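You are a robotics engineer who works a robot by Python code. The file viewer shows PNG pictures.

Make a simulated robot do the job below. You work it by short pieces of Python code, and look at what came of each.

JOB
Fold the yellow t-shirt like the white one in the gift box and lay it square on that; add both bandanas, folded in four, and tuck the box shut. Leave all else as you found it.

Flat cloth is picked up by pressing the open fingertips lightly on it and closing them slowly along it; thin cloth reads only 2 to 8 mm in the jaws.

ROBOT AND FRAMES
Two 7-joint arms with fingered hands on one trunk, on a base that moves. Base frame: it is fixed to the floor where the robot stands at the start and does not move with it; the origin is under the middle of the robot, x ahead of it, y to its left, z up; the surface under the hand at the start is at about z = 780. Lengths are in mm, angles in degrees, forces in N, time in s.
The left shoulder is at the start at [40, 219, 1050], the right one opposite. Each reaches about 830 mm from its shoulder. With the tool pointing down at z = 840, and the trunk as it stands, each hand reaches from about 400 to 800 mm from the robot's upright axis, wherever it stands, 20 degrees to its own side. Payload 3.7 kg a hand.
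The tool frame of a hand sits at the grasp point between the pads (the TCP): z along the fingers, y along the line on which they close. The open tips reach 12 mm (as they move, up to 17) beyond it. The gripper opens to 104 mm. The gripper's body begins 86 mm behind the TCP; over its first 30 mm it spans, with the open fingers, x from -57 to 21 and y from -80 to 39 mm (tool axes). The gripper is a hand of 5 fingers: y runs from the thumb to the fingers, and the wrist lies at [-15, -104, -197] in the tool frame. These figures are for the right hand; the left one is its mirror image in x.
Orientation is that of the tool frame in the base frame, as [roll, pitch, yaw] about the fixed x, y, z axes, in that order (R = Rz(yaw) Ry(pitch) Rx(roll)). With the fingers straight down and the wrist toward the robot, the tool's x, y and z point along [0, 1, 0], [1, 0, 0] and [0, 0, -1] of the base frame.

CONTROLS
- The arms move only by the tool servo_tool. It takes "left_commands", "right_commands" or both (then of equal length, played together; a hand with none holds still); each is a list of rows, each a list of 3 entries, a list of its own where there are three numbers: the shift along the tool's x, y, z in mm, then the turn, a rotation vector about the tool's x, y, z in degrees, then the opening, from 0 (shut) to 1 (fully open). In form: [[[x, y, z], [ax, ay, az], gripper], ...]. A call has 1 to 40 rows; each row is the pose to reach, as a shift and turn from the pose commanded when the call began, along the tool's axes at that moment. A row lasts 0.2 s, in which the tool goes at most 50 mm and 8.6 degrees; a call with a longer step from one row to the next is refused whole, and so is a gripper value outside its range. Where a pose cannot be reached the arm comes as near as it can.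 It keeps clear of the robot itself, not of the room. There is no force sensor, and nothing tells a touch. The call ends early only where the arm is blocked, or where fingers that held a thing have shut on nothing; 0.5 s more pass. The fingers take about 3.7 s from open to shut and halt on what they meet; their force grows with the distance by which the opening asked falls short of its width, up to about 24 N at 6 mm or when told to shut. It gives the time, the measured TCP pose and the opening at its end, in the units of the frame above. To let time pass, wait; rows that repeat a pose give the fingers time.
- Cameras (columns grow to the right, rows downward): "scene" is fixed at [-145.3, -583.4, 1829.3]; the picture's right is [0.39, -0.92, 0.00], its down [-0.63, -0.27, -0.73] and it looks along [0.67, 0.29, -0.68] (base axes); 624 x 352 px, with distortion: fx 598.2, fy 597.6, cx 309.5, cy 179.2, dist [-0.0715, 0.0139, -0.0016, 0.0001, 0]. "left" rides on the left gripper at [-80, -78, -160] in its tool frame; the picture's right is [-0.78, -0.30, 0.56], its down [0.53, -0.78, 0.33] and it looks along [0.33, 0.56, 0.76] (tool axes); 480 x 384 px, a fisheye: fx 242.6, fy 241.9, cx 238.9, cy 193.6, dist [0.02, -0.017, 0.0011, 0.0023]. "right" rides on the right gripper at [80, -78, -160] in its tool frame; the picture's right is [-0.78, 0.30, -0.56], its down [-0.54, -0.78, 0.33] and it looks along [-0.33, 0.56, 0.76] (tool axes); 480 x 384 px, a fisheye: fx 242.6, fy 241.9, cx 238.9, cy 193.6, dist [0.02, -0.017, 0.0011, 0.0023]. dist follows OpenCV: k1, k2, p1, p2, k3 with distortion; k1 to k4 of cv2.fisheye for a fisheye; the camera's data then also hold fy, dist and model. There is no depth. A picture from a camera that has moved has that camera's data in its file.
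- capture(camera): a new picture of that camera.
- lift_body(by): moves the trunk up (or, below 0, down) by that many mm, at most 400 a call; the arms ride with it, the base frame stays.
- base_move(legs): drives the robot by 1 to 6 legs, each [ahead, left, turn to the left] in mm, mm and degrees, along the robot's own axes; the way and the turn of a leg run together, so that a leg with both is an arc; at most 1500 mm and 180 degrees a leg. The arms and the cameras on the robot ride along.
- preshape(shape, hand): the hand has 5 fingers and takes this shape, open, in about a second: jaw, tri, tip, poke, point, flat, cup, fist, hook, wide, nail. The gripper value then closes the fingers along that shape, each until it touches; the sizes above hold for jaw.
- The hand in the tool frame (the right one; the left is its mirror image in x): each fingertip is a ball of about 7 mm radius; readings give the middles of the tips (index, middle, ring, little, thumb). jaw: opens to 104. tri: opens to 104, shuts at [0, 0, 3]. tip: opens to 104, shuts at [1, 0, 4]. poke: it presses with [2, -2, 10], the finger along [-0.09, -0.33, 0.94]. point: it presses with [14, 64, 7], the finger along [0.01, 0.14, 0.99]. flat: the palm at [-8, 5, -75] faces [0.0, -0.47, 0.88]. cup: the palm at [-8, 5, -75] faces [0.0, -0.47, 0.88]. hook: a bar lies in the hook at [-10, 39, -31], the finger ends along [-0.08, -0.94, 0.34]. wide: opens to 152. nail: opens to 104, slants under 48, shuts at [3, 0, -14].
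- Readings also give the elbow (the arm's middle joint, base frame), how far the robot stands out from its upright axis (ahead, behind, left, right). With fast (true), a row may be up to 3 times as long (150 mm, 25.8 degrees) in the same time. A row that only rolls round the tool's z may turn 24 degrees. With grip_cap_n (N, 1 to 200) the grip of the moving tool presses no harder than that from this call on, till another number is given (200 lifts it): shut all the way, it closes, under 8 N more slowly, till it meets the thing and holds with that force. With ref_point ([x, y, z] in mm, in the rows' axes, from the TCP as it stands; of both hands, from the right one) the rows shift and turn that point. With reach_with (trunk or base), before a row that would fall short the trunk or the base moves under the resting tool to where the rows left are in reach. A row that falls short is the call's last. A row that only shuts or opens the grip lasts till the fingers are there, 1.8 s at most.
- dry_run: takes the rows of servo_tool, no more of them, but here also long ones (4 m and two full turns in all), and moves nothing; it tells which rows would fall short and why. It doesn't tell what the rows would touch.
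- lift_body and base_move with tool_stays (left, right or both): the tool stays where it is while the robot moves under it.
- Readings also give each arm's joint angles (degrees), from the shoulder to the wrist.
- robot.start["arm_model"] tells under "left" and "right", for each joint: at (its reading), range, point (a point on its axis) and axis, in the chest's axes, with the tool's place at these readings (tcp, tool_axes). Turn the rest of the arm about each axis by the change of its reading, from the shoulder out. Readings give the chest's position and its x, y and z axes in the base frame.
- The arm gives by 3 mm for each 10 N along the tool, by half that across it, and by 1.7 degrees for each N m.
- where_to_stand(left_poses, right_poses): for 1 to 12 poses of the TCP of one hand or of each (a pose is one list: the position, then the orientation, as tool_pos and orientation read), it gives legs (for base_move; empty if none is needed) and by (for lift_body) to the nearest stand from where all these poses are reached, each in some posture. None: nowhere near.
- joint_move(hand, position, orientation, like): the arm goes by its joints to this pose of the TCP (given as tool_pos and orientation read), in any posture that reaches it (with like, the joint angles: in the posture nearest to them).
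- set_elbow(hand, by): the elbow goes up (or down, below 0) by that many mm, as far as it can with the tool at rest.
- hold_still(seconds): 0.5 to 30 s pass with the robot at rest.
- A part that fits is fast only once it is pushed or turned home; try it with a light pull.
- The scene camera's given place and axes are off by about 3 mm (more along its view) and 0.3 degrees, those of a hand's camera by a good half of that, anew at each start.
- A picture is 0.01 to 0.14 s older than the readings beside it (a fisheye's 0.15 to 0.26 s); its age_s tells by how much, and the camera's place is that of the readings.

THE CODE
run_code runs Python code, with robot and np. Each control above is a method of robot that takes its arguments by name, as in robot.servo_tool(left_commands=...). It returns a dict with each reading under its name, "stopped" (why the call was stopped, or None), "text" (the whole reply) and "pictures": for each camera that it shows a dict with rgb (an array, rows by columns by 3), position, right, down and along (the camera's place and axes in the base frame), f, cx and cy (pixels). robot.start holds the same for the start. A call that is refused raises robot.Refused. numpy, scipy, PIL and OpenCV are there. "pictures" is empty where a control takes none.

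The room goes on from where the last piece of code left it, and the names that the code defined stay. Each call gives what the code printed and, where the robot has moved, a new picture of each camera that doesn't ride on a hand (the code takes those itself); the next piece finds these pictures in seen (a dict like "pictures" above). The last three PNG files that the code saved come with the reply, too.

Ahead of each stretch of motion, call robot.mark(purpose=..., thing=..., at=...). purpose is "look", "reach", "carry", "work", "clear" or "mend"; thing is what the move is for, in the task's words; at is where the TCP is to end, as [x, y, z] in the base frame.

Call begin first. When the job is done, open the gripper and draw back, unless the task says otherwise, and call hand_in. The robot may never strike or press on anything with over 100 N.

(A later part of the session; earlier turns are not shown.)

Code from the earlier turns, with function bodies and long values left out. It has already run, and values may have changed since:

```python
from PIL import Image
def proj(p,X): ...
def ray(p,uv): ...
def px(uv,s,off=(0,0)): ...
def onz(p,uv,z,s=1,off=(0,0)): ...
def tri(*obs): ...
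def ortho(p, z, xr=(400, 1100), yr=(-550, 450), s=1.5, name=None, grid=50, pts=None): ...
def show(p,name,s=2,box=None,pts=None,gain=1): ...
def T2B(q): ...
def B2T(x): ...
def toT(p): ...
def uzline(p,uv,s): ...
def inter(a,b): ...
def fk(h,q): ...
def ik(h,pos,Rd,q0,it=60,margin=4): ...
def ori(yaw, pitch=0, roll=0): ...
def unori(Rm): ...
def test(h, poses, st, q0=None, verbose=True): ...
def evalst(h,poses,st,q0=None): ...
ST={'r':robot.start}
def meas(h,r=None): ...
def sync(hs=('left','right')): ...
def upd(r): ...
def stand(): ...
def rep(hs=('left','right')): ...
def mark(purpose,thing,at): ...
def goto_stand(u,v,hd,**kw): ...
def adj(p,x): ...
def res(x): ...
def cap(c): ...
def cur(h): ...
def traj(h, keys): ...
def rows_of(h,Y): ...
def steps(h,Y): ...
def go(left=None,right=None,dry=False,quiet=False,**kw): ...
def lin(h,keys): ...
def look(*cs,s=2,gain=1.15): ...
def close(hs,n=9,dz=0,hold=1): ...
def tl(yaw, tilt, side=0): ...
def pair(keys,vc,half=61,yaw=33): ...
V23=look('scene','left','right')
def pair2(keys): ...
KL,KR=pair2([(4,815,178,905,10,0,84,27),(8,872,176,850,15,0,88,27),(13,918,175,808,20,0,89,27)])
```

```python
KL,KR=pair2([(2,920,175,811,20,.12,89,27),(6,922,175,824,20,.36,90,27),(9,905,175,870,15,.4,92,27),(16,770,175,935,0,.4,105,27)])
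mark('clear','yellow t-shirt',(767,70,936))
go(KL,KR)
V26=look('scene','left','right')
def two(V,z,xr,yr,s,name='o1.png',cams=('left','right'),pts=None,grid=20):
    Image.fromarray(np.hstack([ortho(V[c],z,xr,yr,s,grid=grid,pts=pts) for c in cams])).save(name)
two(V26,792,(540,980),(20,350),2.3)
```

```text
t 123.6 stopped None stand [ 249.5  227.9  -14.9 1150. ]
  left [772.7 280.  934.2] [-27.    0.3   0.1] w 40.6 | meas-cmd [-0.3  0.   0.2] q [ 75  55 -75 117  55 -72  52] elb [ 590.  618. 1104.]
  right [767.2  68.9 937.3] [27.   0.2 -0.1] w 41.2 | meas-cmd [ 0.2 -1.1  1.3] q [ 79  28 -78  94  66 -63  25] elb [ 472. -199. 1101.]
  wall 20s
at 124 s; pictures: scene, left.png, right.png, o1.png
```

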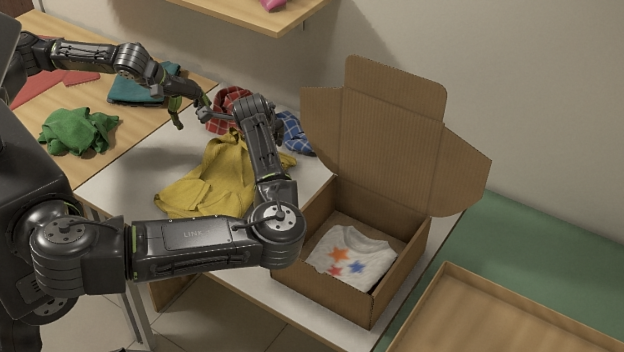

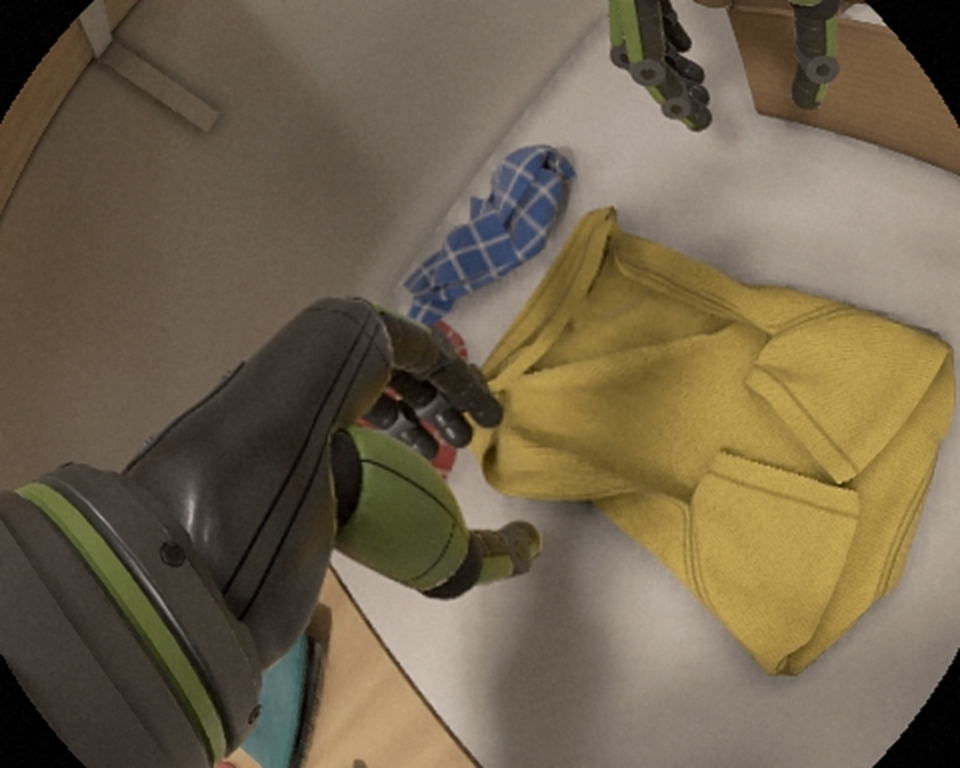

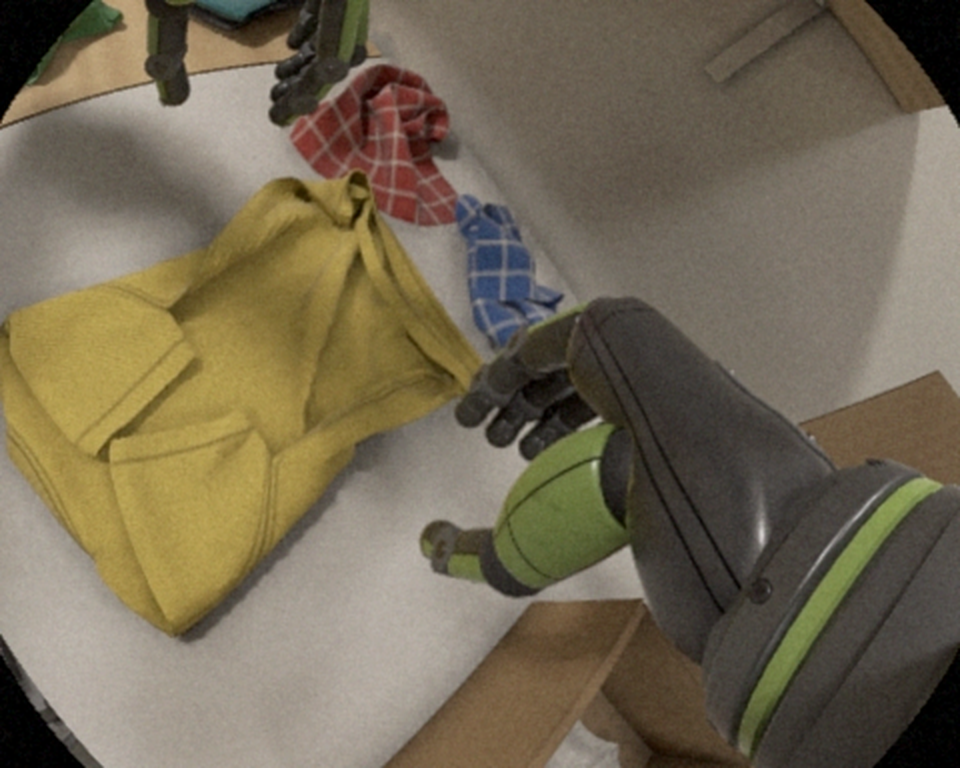

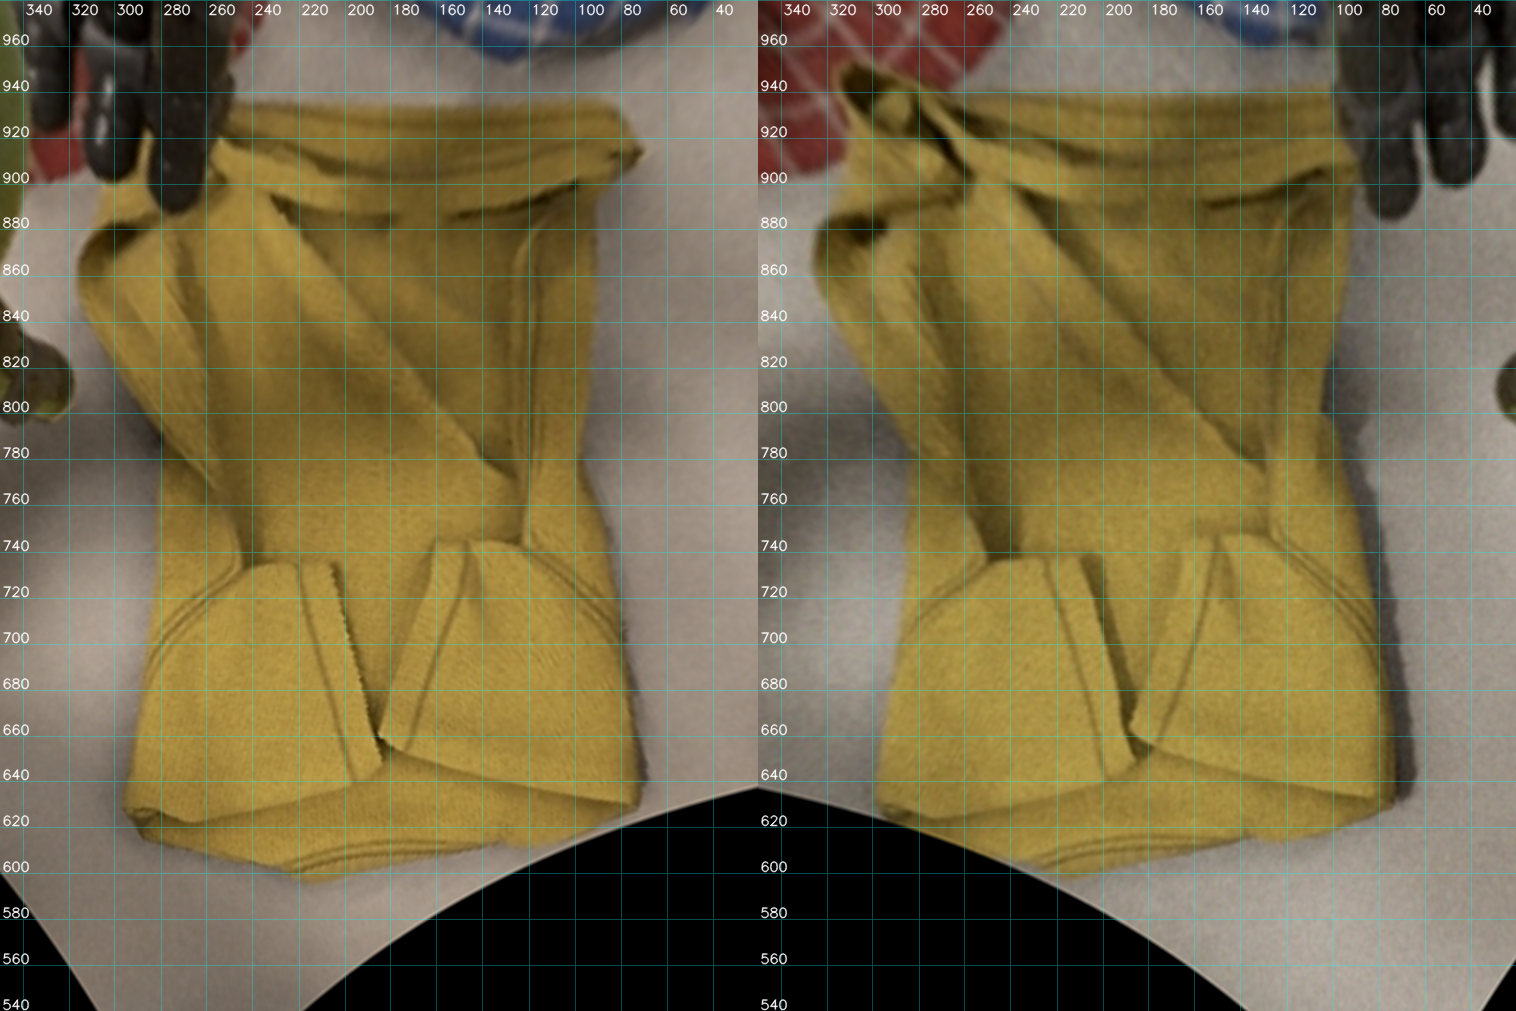

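```python
a,b,c=V26['left'],V26['right'],V26['scene']
show(a,'a.png',8,(215,90,385,270),gain=1.3);show(b,'b.png',8,(90,75,255,235),gain=1.3);show(c,'c.png',12,(190,120,305,200),gain=1.3)
print('L sleeve tip',tri((a,(858,491),2),(b,(92,455),2),(a,(858,491),2)))
print('L sleeve low',tri((a,(722,451),2),(b,(197,353),2)))
print('R sleeve tip',tri((a,(843,482),2),(b,(111,440),2)))
print('R sleeve low',tri((a,(748,383),2),(b,(240,414),2)))
print('L shoulder',tri((a,(785,673),2),(b,(5,325),2)))
print('R shoulder',tri((a,(950,347),2),(b,(175,634),2)))
print('L hem loop',tri((a,(490,485),2),(b,(278,178),2)))
```

```text
L sleeve tip (array([648.1, 184.8, 800.3]), [0.1, 0.3, 0.1])
L sleeve low (array([733.7, 207.3, 804.6]), [2.8, 2.8])
R sleeve tip (array([660.9, 185.7, 804.2]), [2.2, 2.2])
R sleeve low (array([742. , 161.3, 796.5]), [1.0, 1.0])
L shoulder (array([625.2, 289.1, 799.1]), [2.6, 2.6])
R shoulder (array([631.3,  75. , 794.9]), [0.9, 0.9])
L hem loop (array([852.7, 312.2, 810.2]), [2.4, 2.4])
at 124 s; pictures: a.png, b.png, c.png
```

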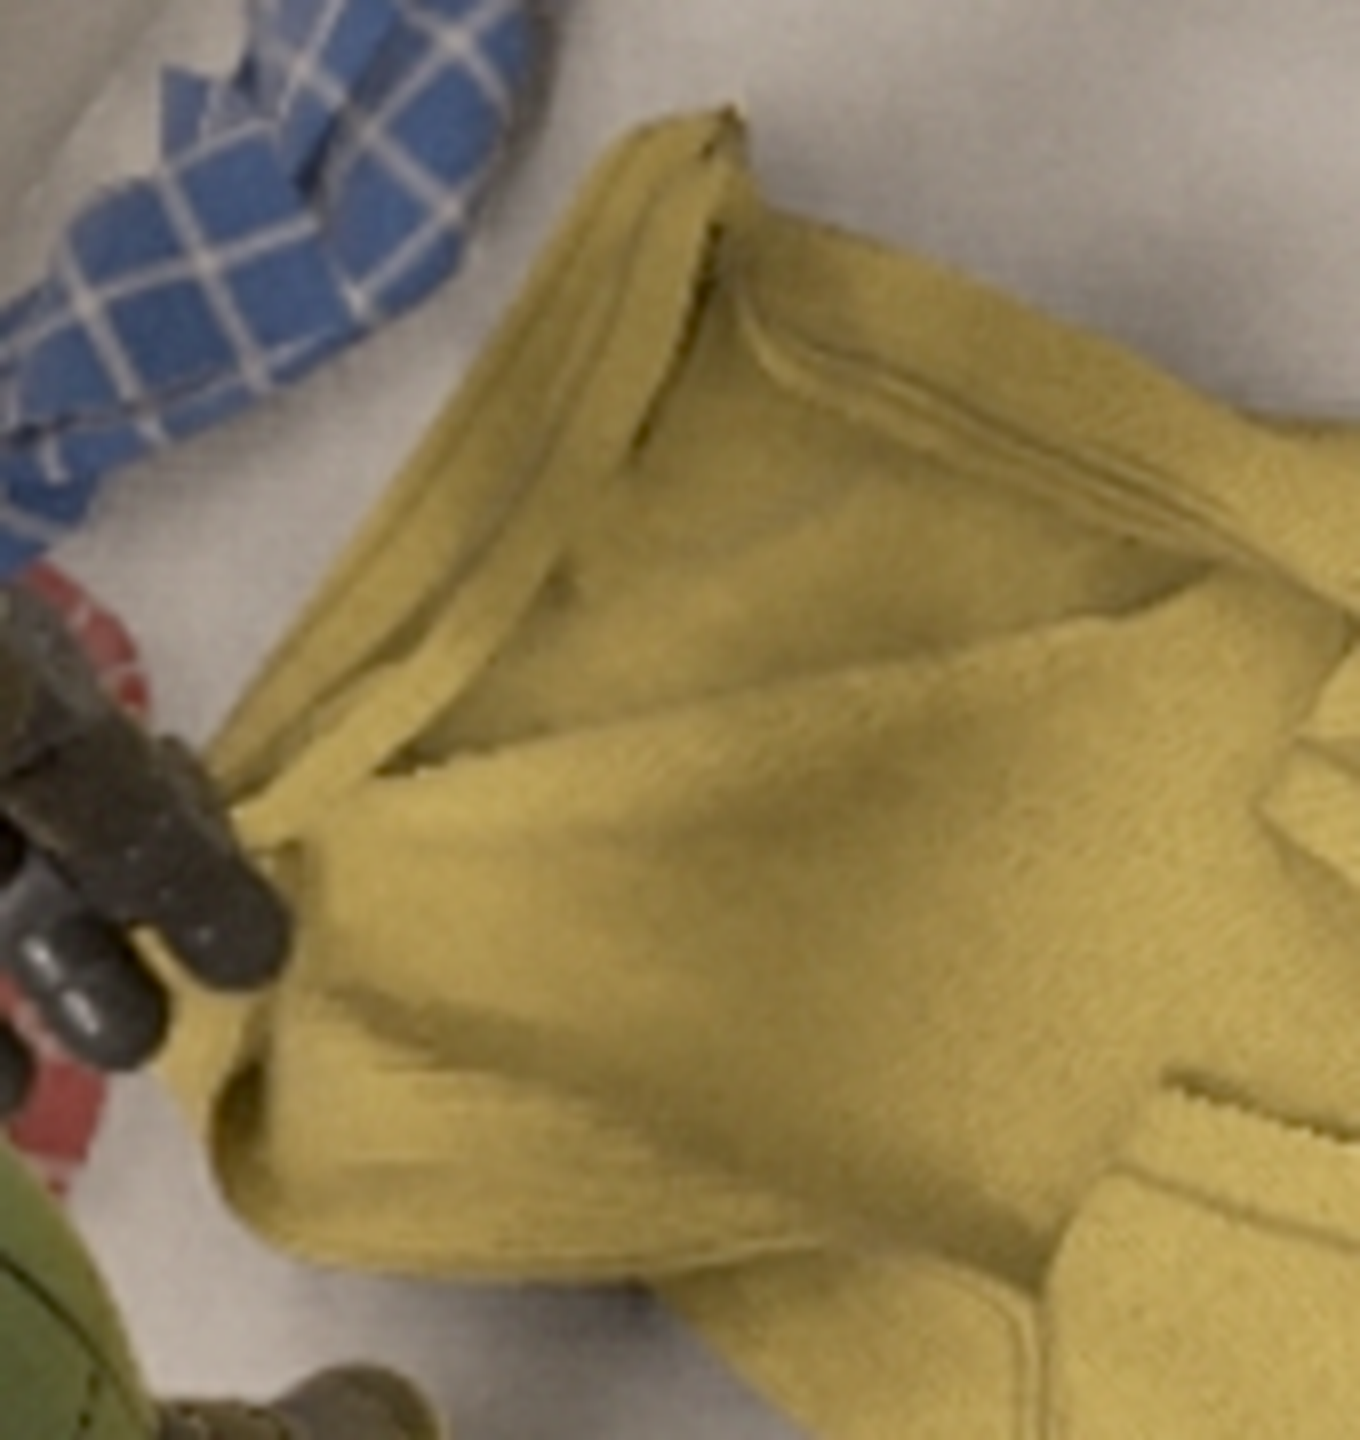

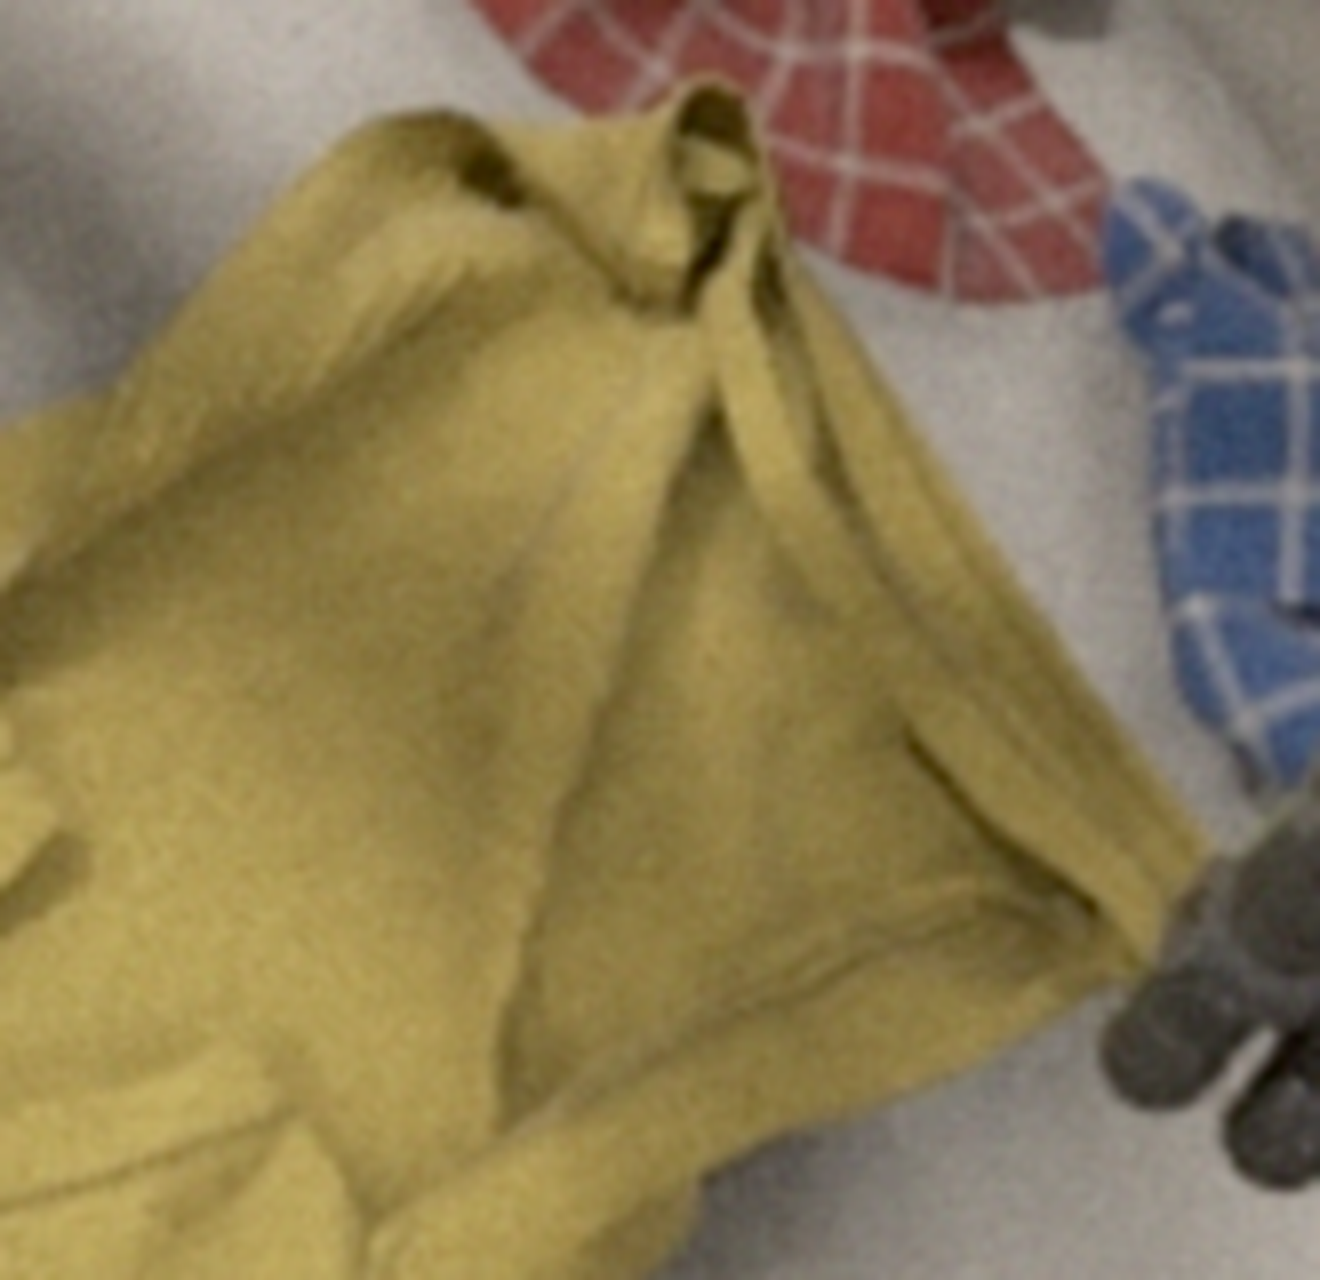

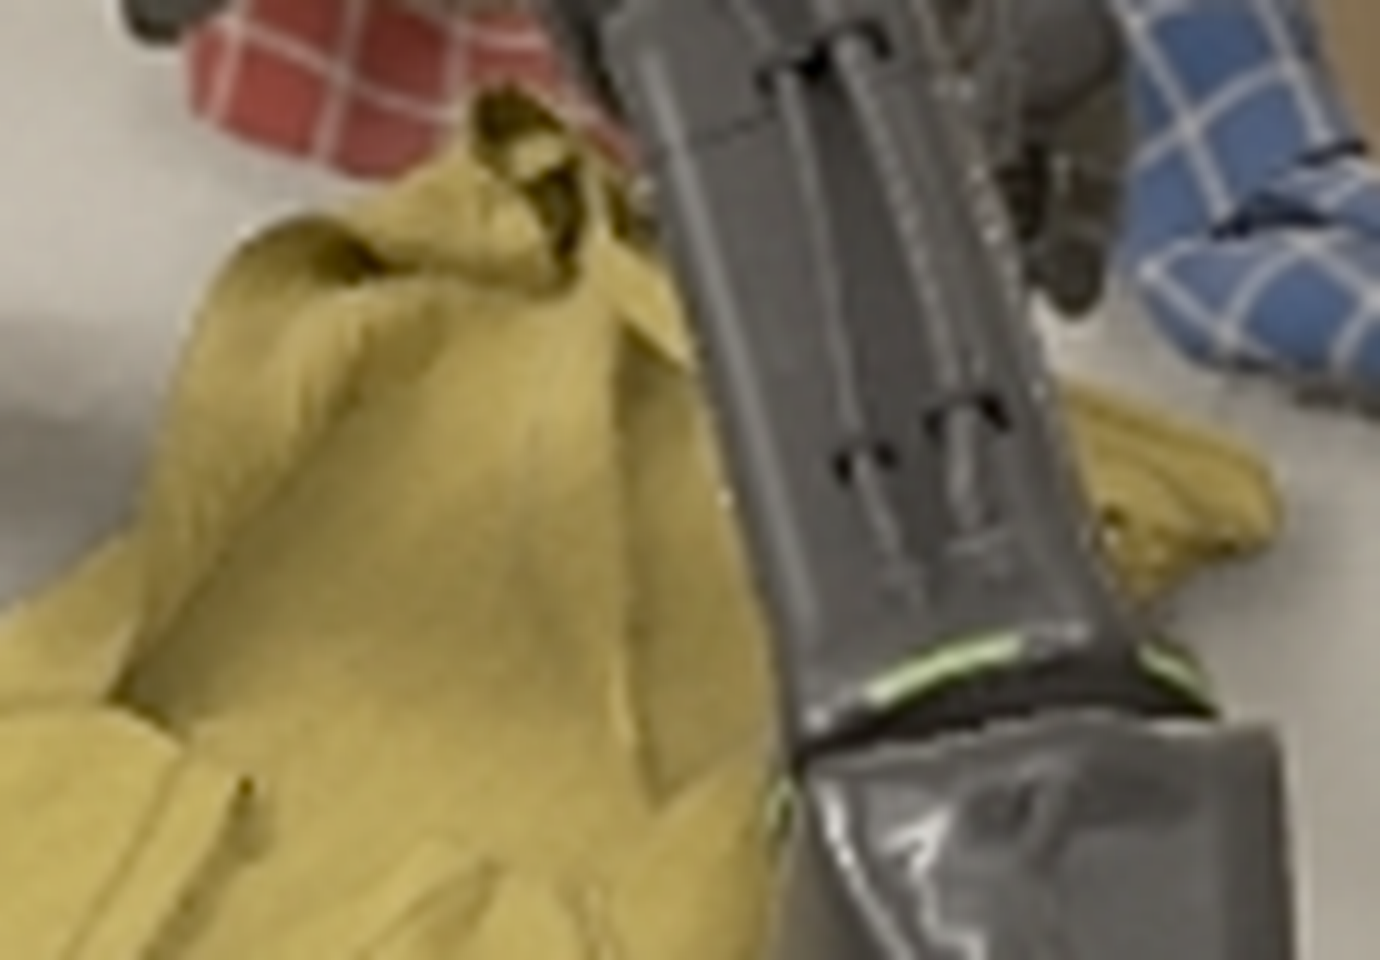

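```python
oa=(215,90);ob=(90,75);oc=(190,120)
print('L corner',tri((b,(635,300),8,ob),(c,(555,290),12,oc)),tri((b,(635,300),8,ob),(a,(300,850),8,oa)))
print('L loop top',tri((b,(710,75),8,ob),(c,(500,85),12,oc)))
print('L loop near wall',tri((b,(670,150),8,ob),(c,(480,150),12,oc)))
print('R corner',tri((a,(735,105),8,oa),(c,(1225,548),12,oc)),tri((a,(735,105),8,oa),(c,(1278,510),12,oc)),tri((a,(735,105),8,oa),(c,(1110,520),12,oc)))
print([onz(a,(735,105),z,8,oa).round() for z in (785,800,815)])
print([onz(c,(1270,540),z,12,oc).round() for z in (785,800,815)])
```

```text
L corner (array([926.8, 282.9, 755.5]), [3.8, 3.8]) (array([878.3, 252.3, 816.4]), [2.1, 2.1])
L loop top (array([984.6, 342.9, 754.9]), [0.9, 0.9])
L loop near wall (array([927.6, 299.2, 791.4]), [1.3, 1.3])
R corner (array([907.4,  73.8, 796.8]), [1.6, 1.6]) (array([916.9,  70. , 795.2]), [4.8, 4.8]) (array([886.6,  86.9, 817.4]), [4.6, 4.6])
[array([919.,  66., 785.]), array([907.,  75., 800.]), array([895.,  84., 815.])]
[array([924.,  74., 785.]), array([910.,  64., 800.]), array([896.,  55., 815.])]
at 124 s; pictures: none, as the robot has not moved
```

```python
KL=[(8,[872,265,850]+tl(-20,10)+[.36])]
KR=[(8,[895,82,840]+tl(20,10,-5)+[.36])]
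go(KL,KR,dry=True)
mark('mend','yellow t-shirt',(895,82,840))
go(KL,KR)
V27=look('left','right')
two(V27,810,(800,980),(30,350),2.5)
```

```text
{'left': (np.float64(22.1), np.float64(2.1)), 'right': (np.float64(27.2), np.float64(2.2))}
every row is in reach
left fingertips at the last pose, as now bent (base frame): [[927.0, 81.0, 851.0], [936.0, 96.0, 852.0], [943.0, 111.0, 857.0], [951.0, 123.0, 870.0], [882.0, 115.0, 843.0]]
right fingertips at the last pose, as now bent (base frame): [[921.0, -73.0, 841.0], [925.0, -89.0, 843.0], [927.0, -104.0, 850.0], [930.0, -118.0, 864.0], [868.0, -90.0, 835.0]]
t 125.7 stopped None stand [ 249.5  227.9  -14.9 1149.1]
  left [871.6 265.  850.6] [-20.2   9.6   3.4] w 38.0 | meas-cmd [-0.4 -0.   0.6] q [ 66  45 -79  98  32 -59  58] elb [ 608.  574. 1058.]
  right [895.2  81.7 841.9] [21.2  7.6 -8.3] w 38.6 | meas-cmd [ 0.2 -0.3  1.9] q [ 73   9 -83  59  50 -44  22] elb [ 516. -103. 1059.]
  wall 2s
at 126 s; pictures: scene, left.png, right.png, o1.png
```

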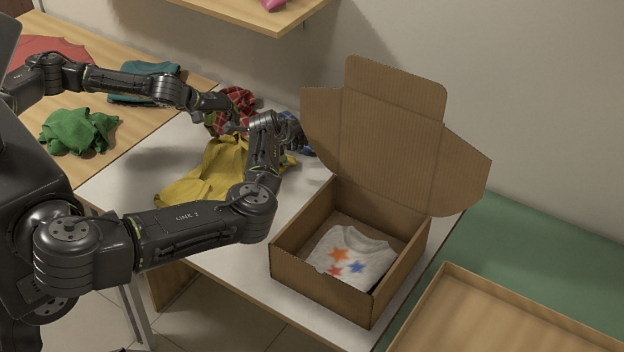

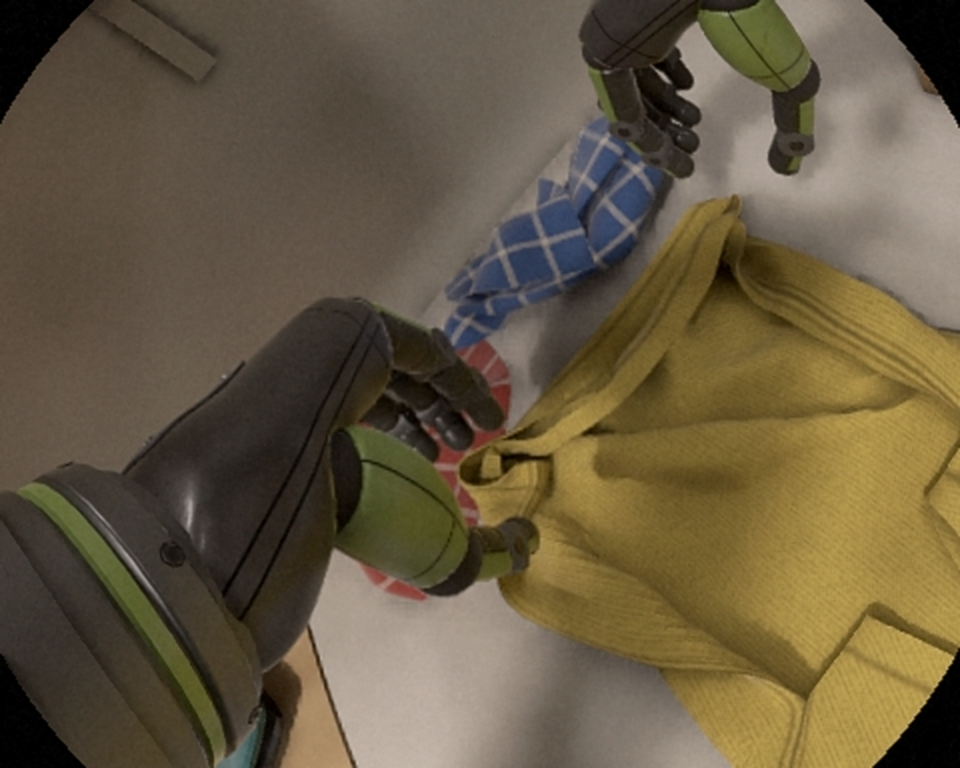

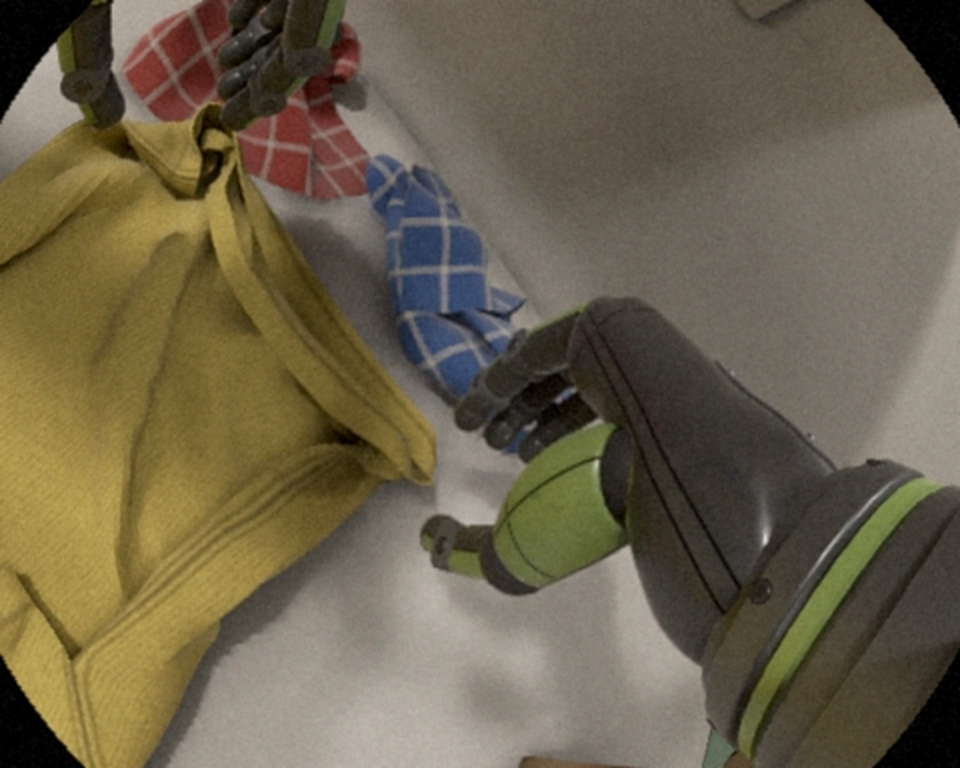

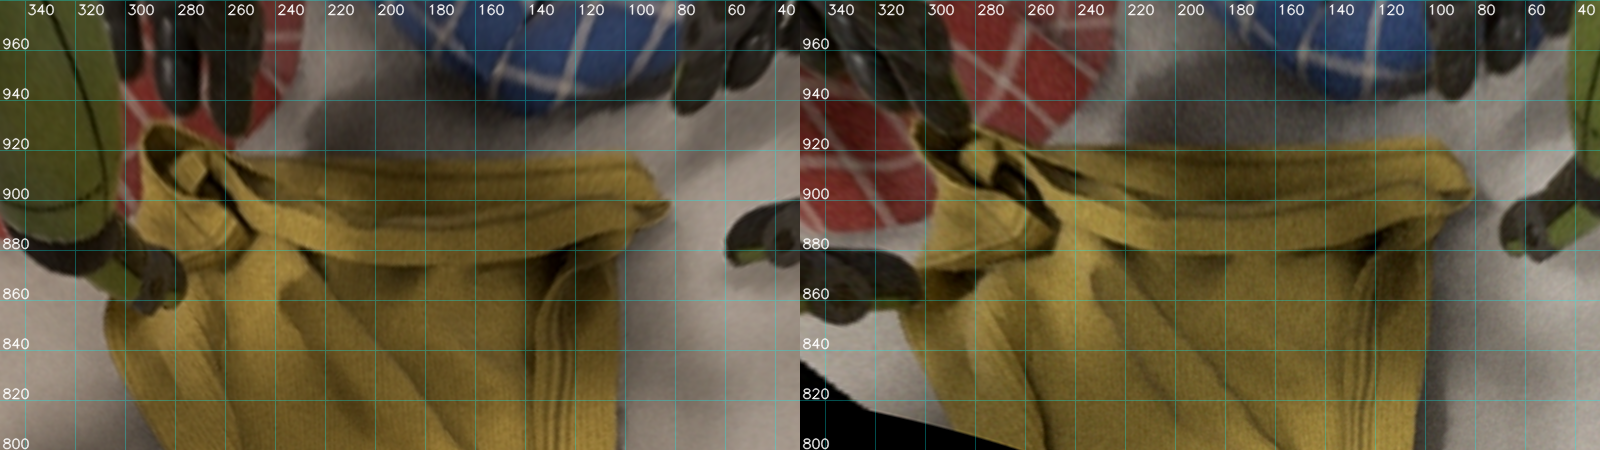

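```python
a,b=V27['left'],V27['right']
show(a,'a.png',14,(215,200,305,280),gain=1.3);show(b,'b.png',14,(45,35,135,115),gain=1.3)
print('L corner',tri((a,(551,459),2),(b,(198,197),2)))
print('loop top',tri((a,(460,468),2),(b,(211,102),2)))
print('R corner',tri((a,(737,196),2),(b,(432,484),2)))
print('R far',tri((a,(700,205),2),(b,(432,430),2)))
```

```text
L corner (array([891.6, 250.3, 804.2]), [1.6, 1.6])
loop top (array([900.8, 278.5, 837.5]), [0.5, 0.5])
R corner (array([905.5,  77.5, 803.7]), [2.6, 2.6])
R far (array([911.2,  99.9, 818.3]), [3.8, 3.8])
at 126 s; pictures: a.png, b.png
```

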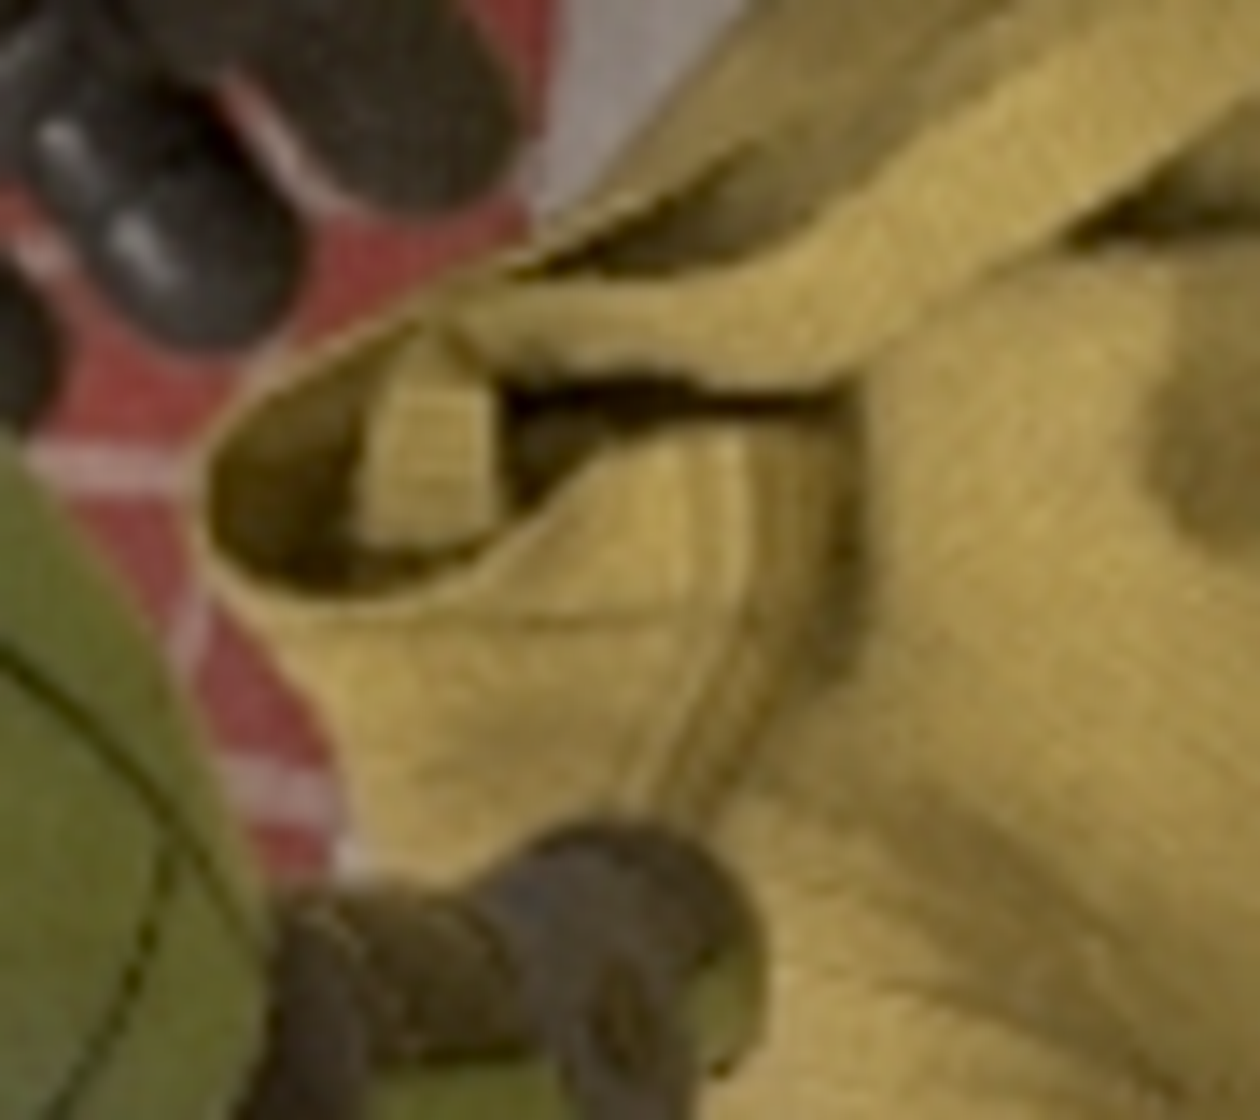

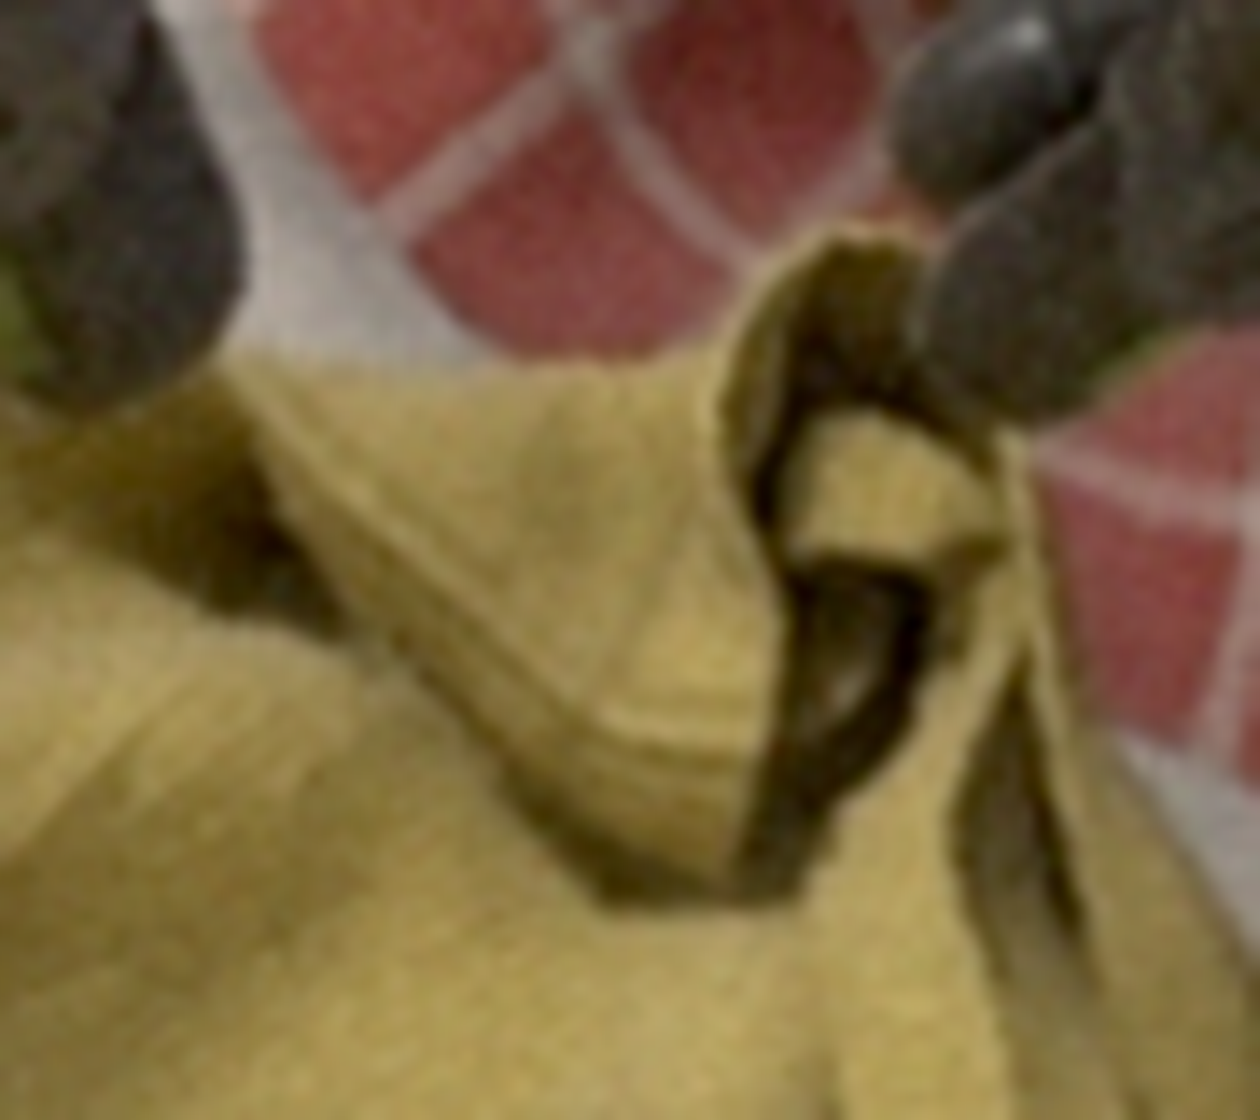

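```python
KL=[(3,[850,262,875]+tl(-18,8)+[.34]),(10,[670,212,850,-8,0,0,.32]),(13,[657,207,815,-5,0,0,.32]),(15,[656,207,797.5,-5,0,0,.32])]
KR=[(3,[872,75,870]+tl(22,8)+[.34]),(12,[690,40,890,35,0,0,.32])]
go(KL,KR,dry=True)
mark('mend','yellow t-shirt',(656,207,798))
go(KL,KR)
V28=look('left','right')
```

```text
{'left': (np.float64(35.6), np.float64(2.2)), 'right': (np.float64(27.1), np.float64(2.3))}
every row is in reach
left fingertips at the last pose, as now bent (base frame): [[706.0, 70.0, 794.0], [711.0, 87.0, 794.0], [716.0, 103.0, 798.0], [721.0, 117.0, 810.0], [657.0, 90.0, 795.0]]
right fingertips at the last pose, as now bent (base frame): [[707.0, -71.0, 887.0], [714.0, -86.0, 887.0], [721.0, -101.0, 891.0], [729.0, -115.0, 903.0], [661.0, -99.0, 887.0]]
t 129.8 stopped None stand [ 249.5  227.9  -14.9 1149.4]
  left [656.1 205.9 797.4] [-5.   0.2 -0.1] w 34.0 | meas-cmd [ 0.1 -1.1 -0.1] q [ 56  33 -87 124  20 -97  95] elb [602. 521. 995.]
  right [690.   39.1 890.5] [35.   0.4 -0.1] w 34.0 | meas-cmd [ 0.  -0.9  0.5] q [ 73  42 -80 109  66 -57  20] elb [ 412. -249. 1080.]
  wall 13s
at 130 s; pictures: scene, left.png, right.png
```

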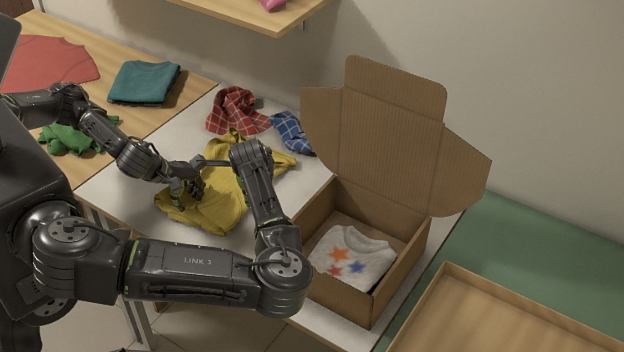

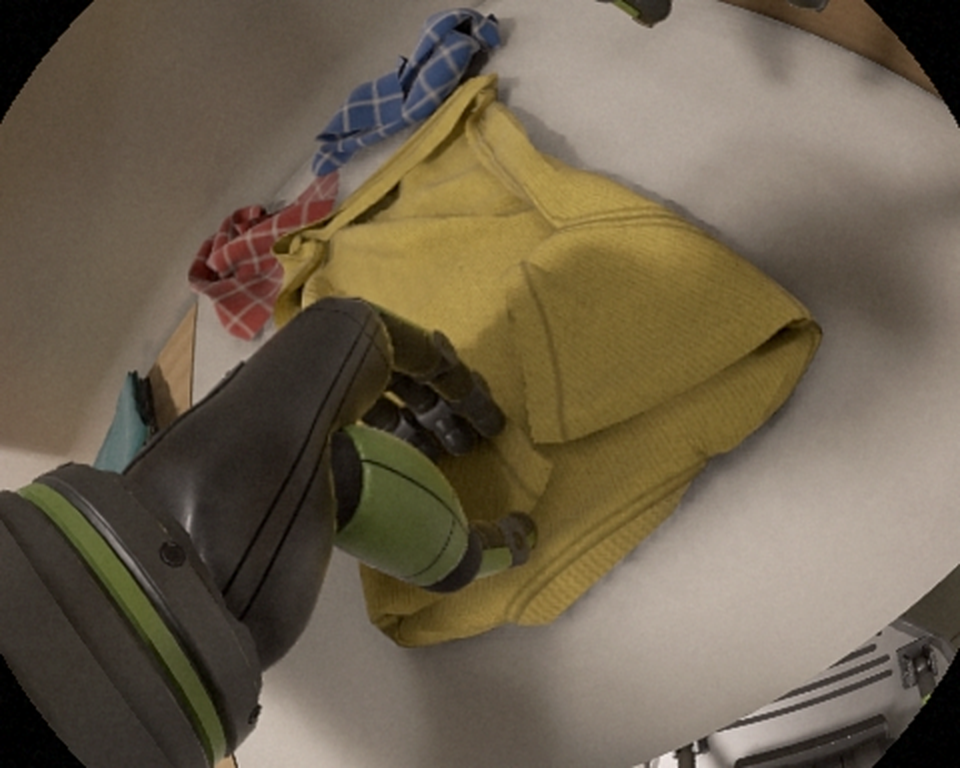

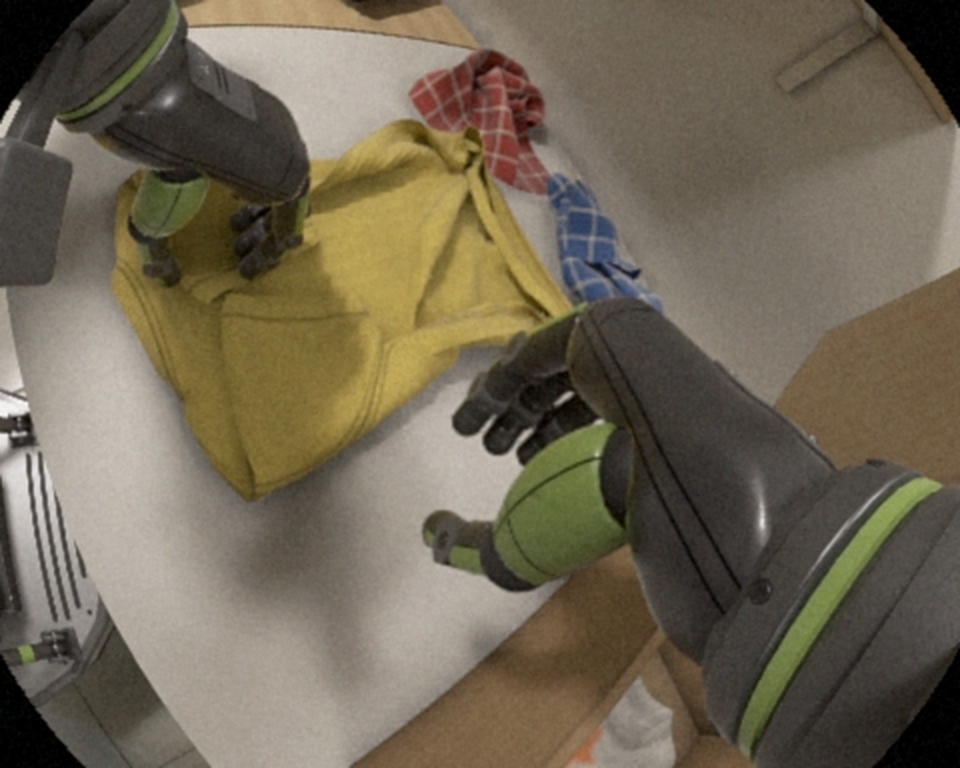

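```python
close(['left'],n=7,dz=-1)
go([(5,[660,228,845,-12,0,0,0])])
V29=look('left','right')
```

```text
t 132.3 stopped None stand [ 249.5  227.9  -14.9 1149.4]
  left [655.7 205.7 796.6] [-5.   0.2 -0.1] w 0.0 | meas-cmd [-0.3 -1.3  0.1] q [ 55  33 -87 123  20 -97  96] elb [602. 519. 994.]
  wall 24s
left [[-6.1, 8.2, 5.6], [10.6, 6.0, 4.3], [28.6, 1.7, 0.7], [43.7, 4.4, -12.5], [0.2, -2.7, 2.8]]
!! stopped in row 3 (left hand): the held thing left the tool; the commanded pose is now the measured one []
t 133.4 stopped stopped in row 3 (left hand): the held thing left the tool; the commanded pose is now the measured one stand [ 249.5  227.9  -14.9 1149.9]
  left [657.3 217.6 823.2] [-8.9 -0.  -0. ] w 0.0 | meas-cmd [ -2.7 -10.4 -21.8] q [ 59  37 -86 128  24 -95  92] elb [ 606.  538. 1014.]
  wall 6s
at 134 s; pictures: scene, left.png, right.png
```

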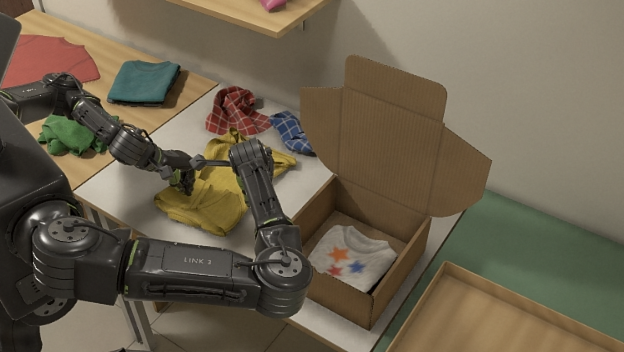

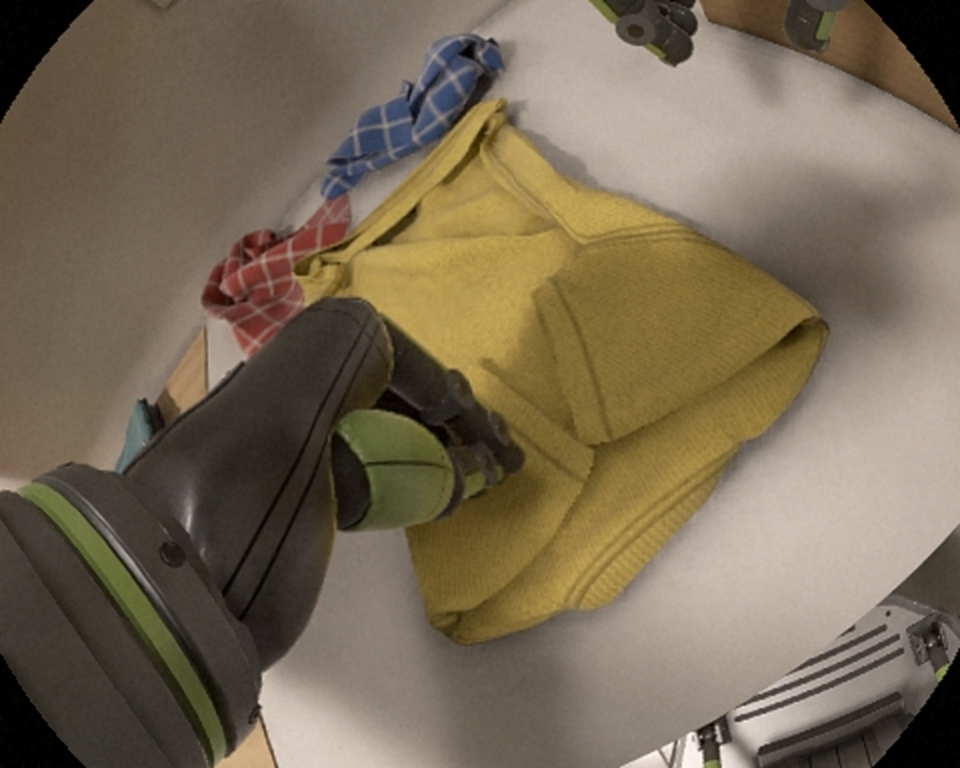

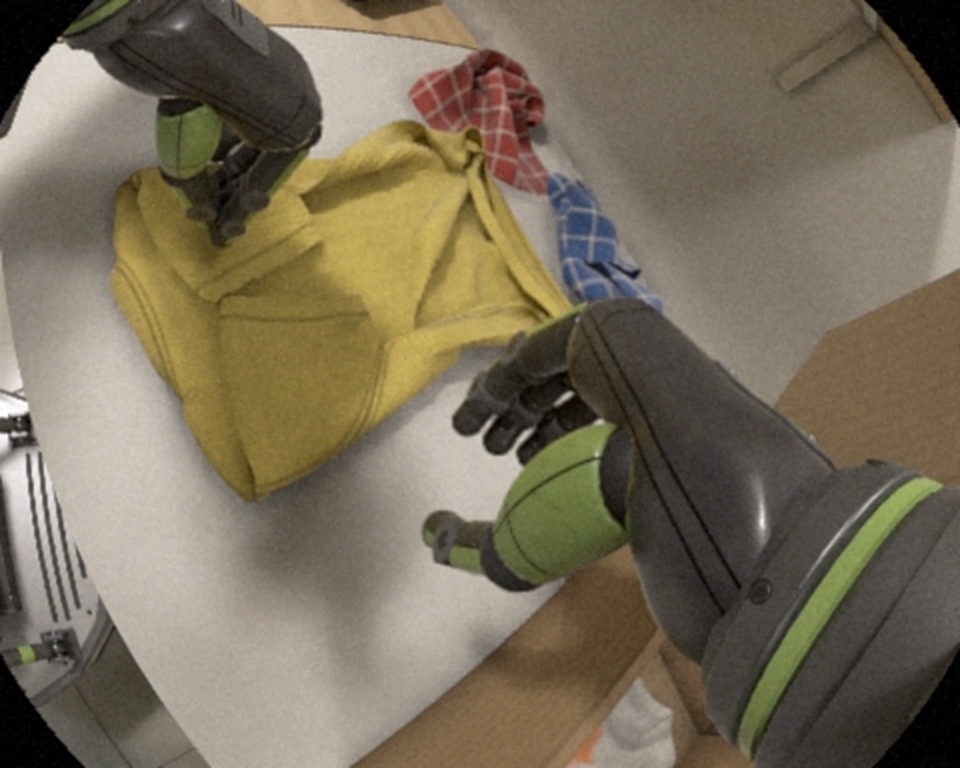

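```python
two(V29,794,(580,800),(60,320),3.2)
a,b=V29['left'],V29['right']
print(tri((a,(588,477),2),(b,(208,298),2)),tri((a,(592,445),2),(b,(221,298),2)))
```

```text
(array([651.5, 194.9, 779. ]), [3.2, 3.2]) (array([652.6, 181.3, 801.3]), [3.1, 3.1])
at 134 s; pictures: o1.png
```

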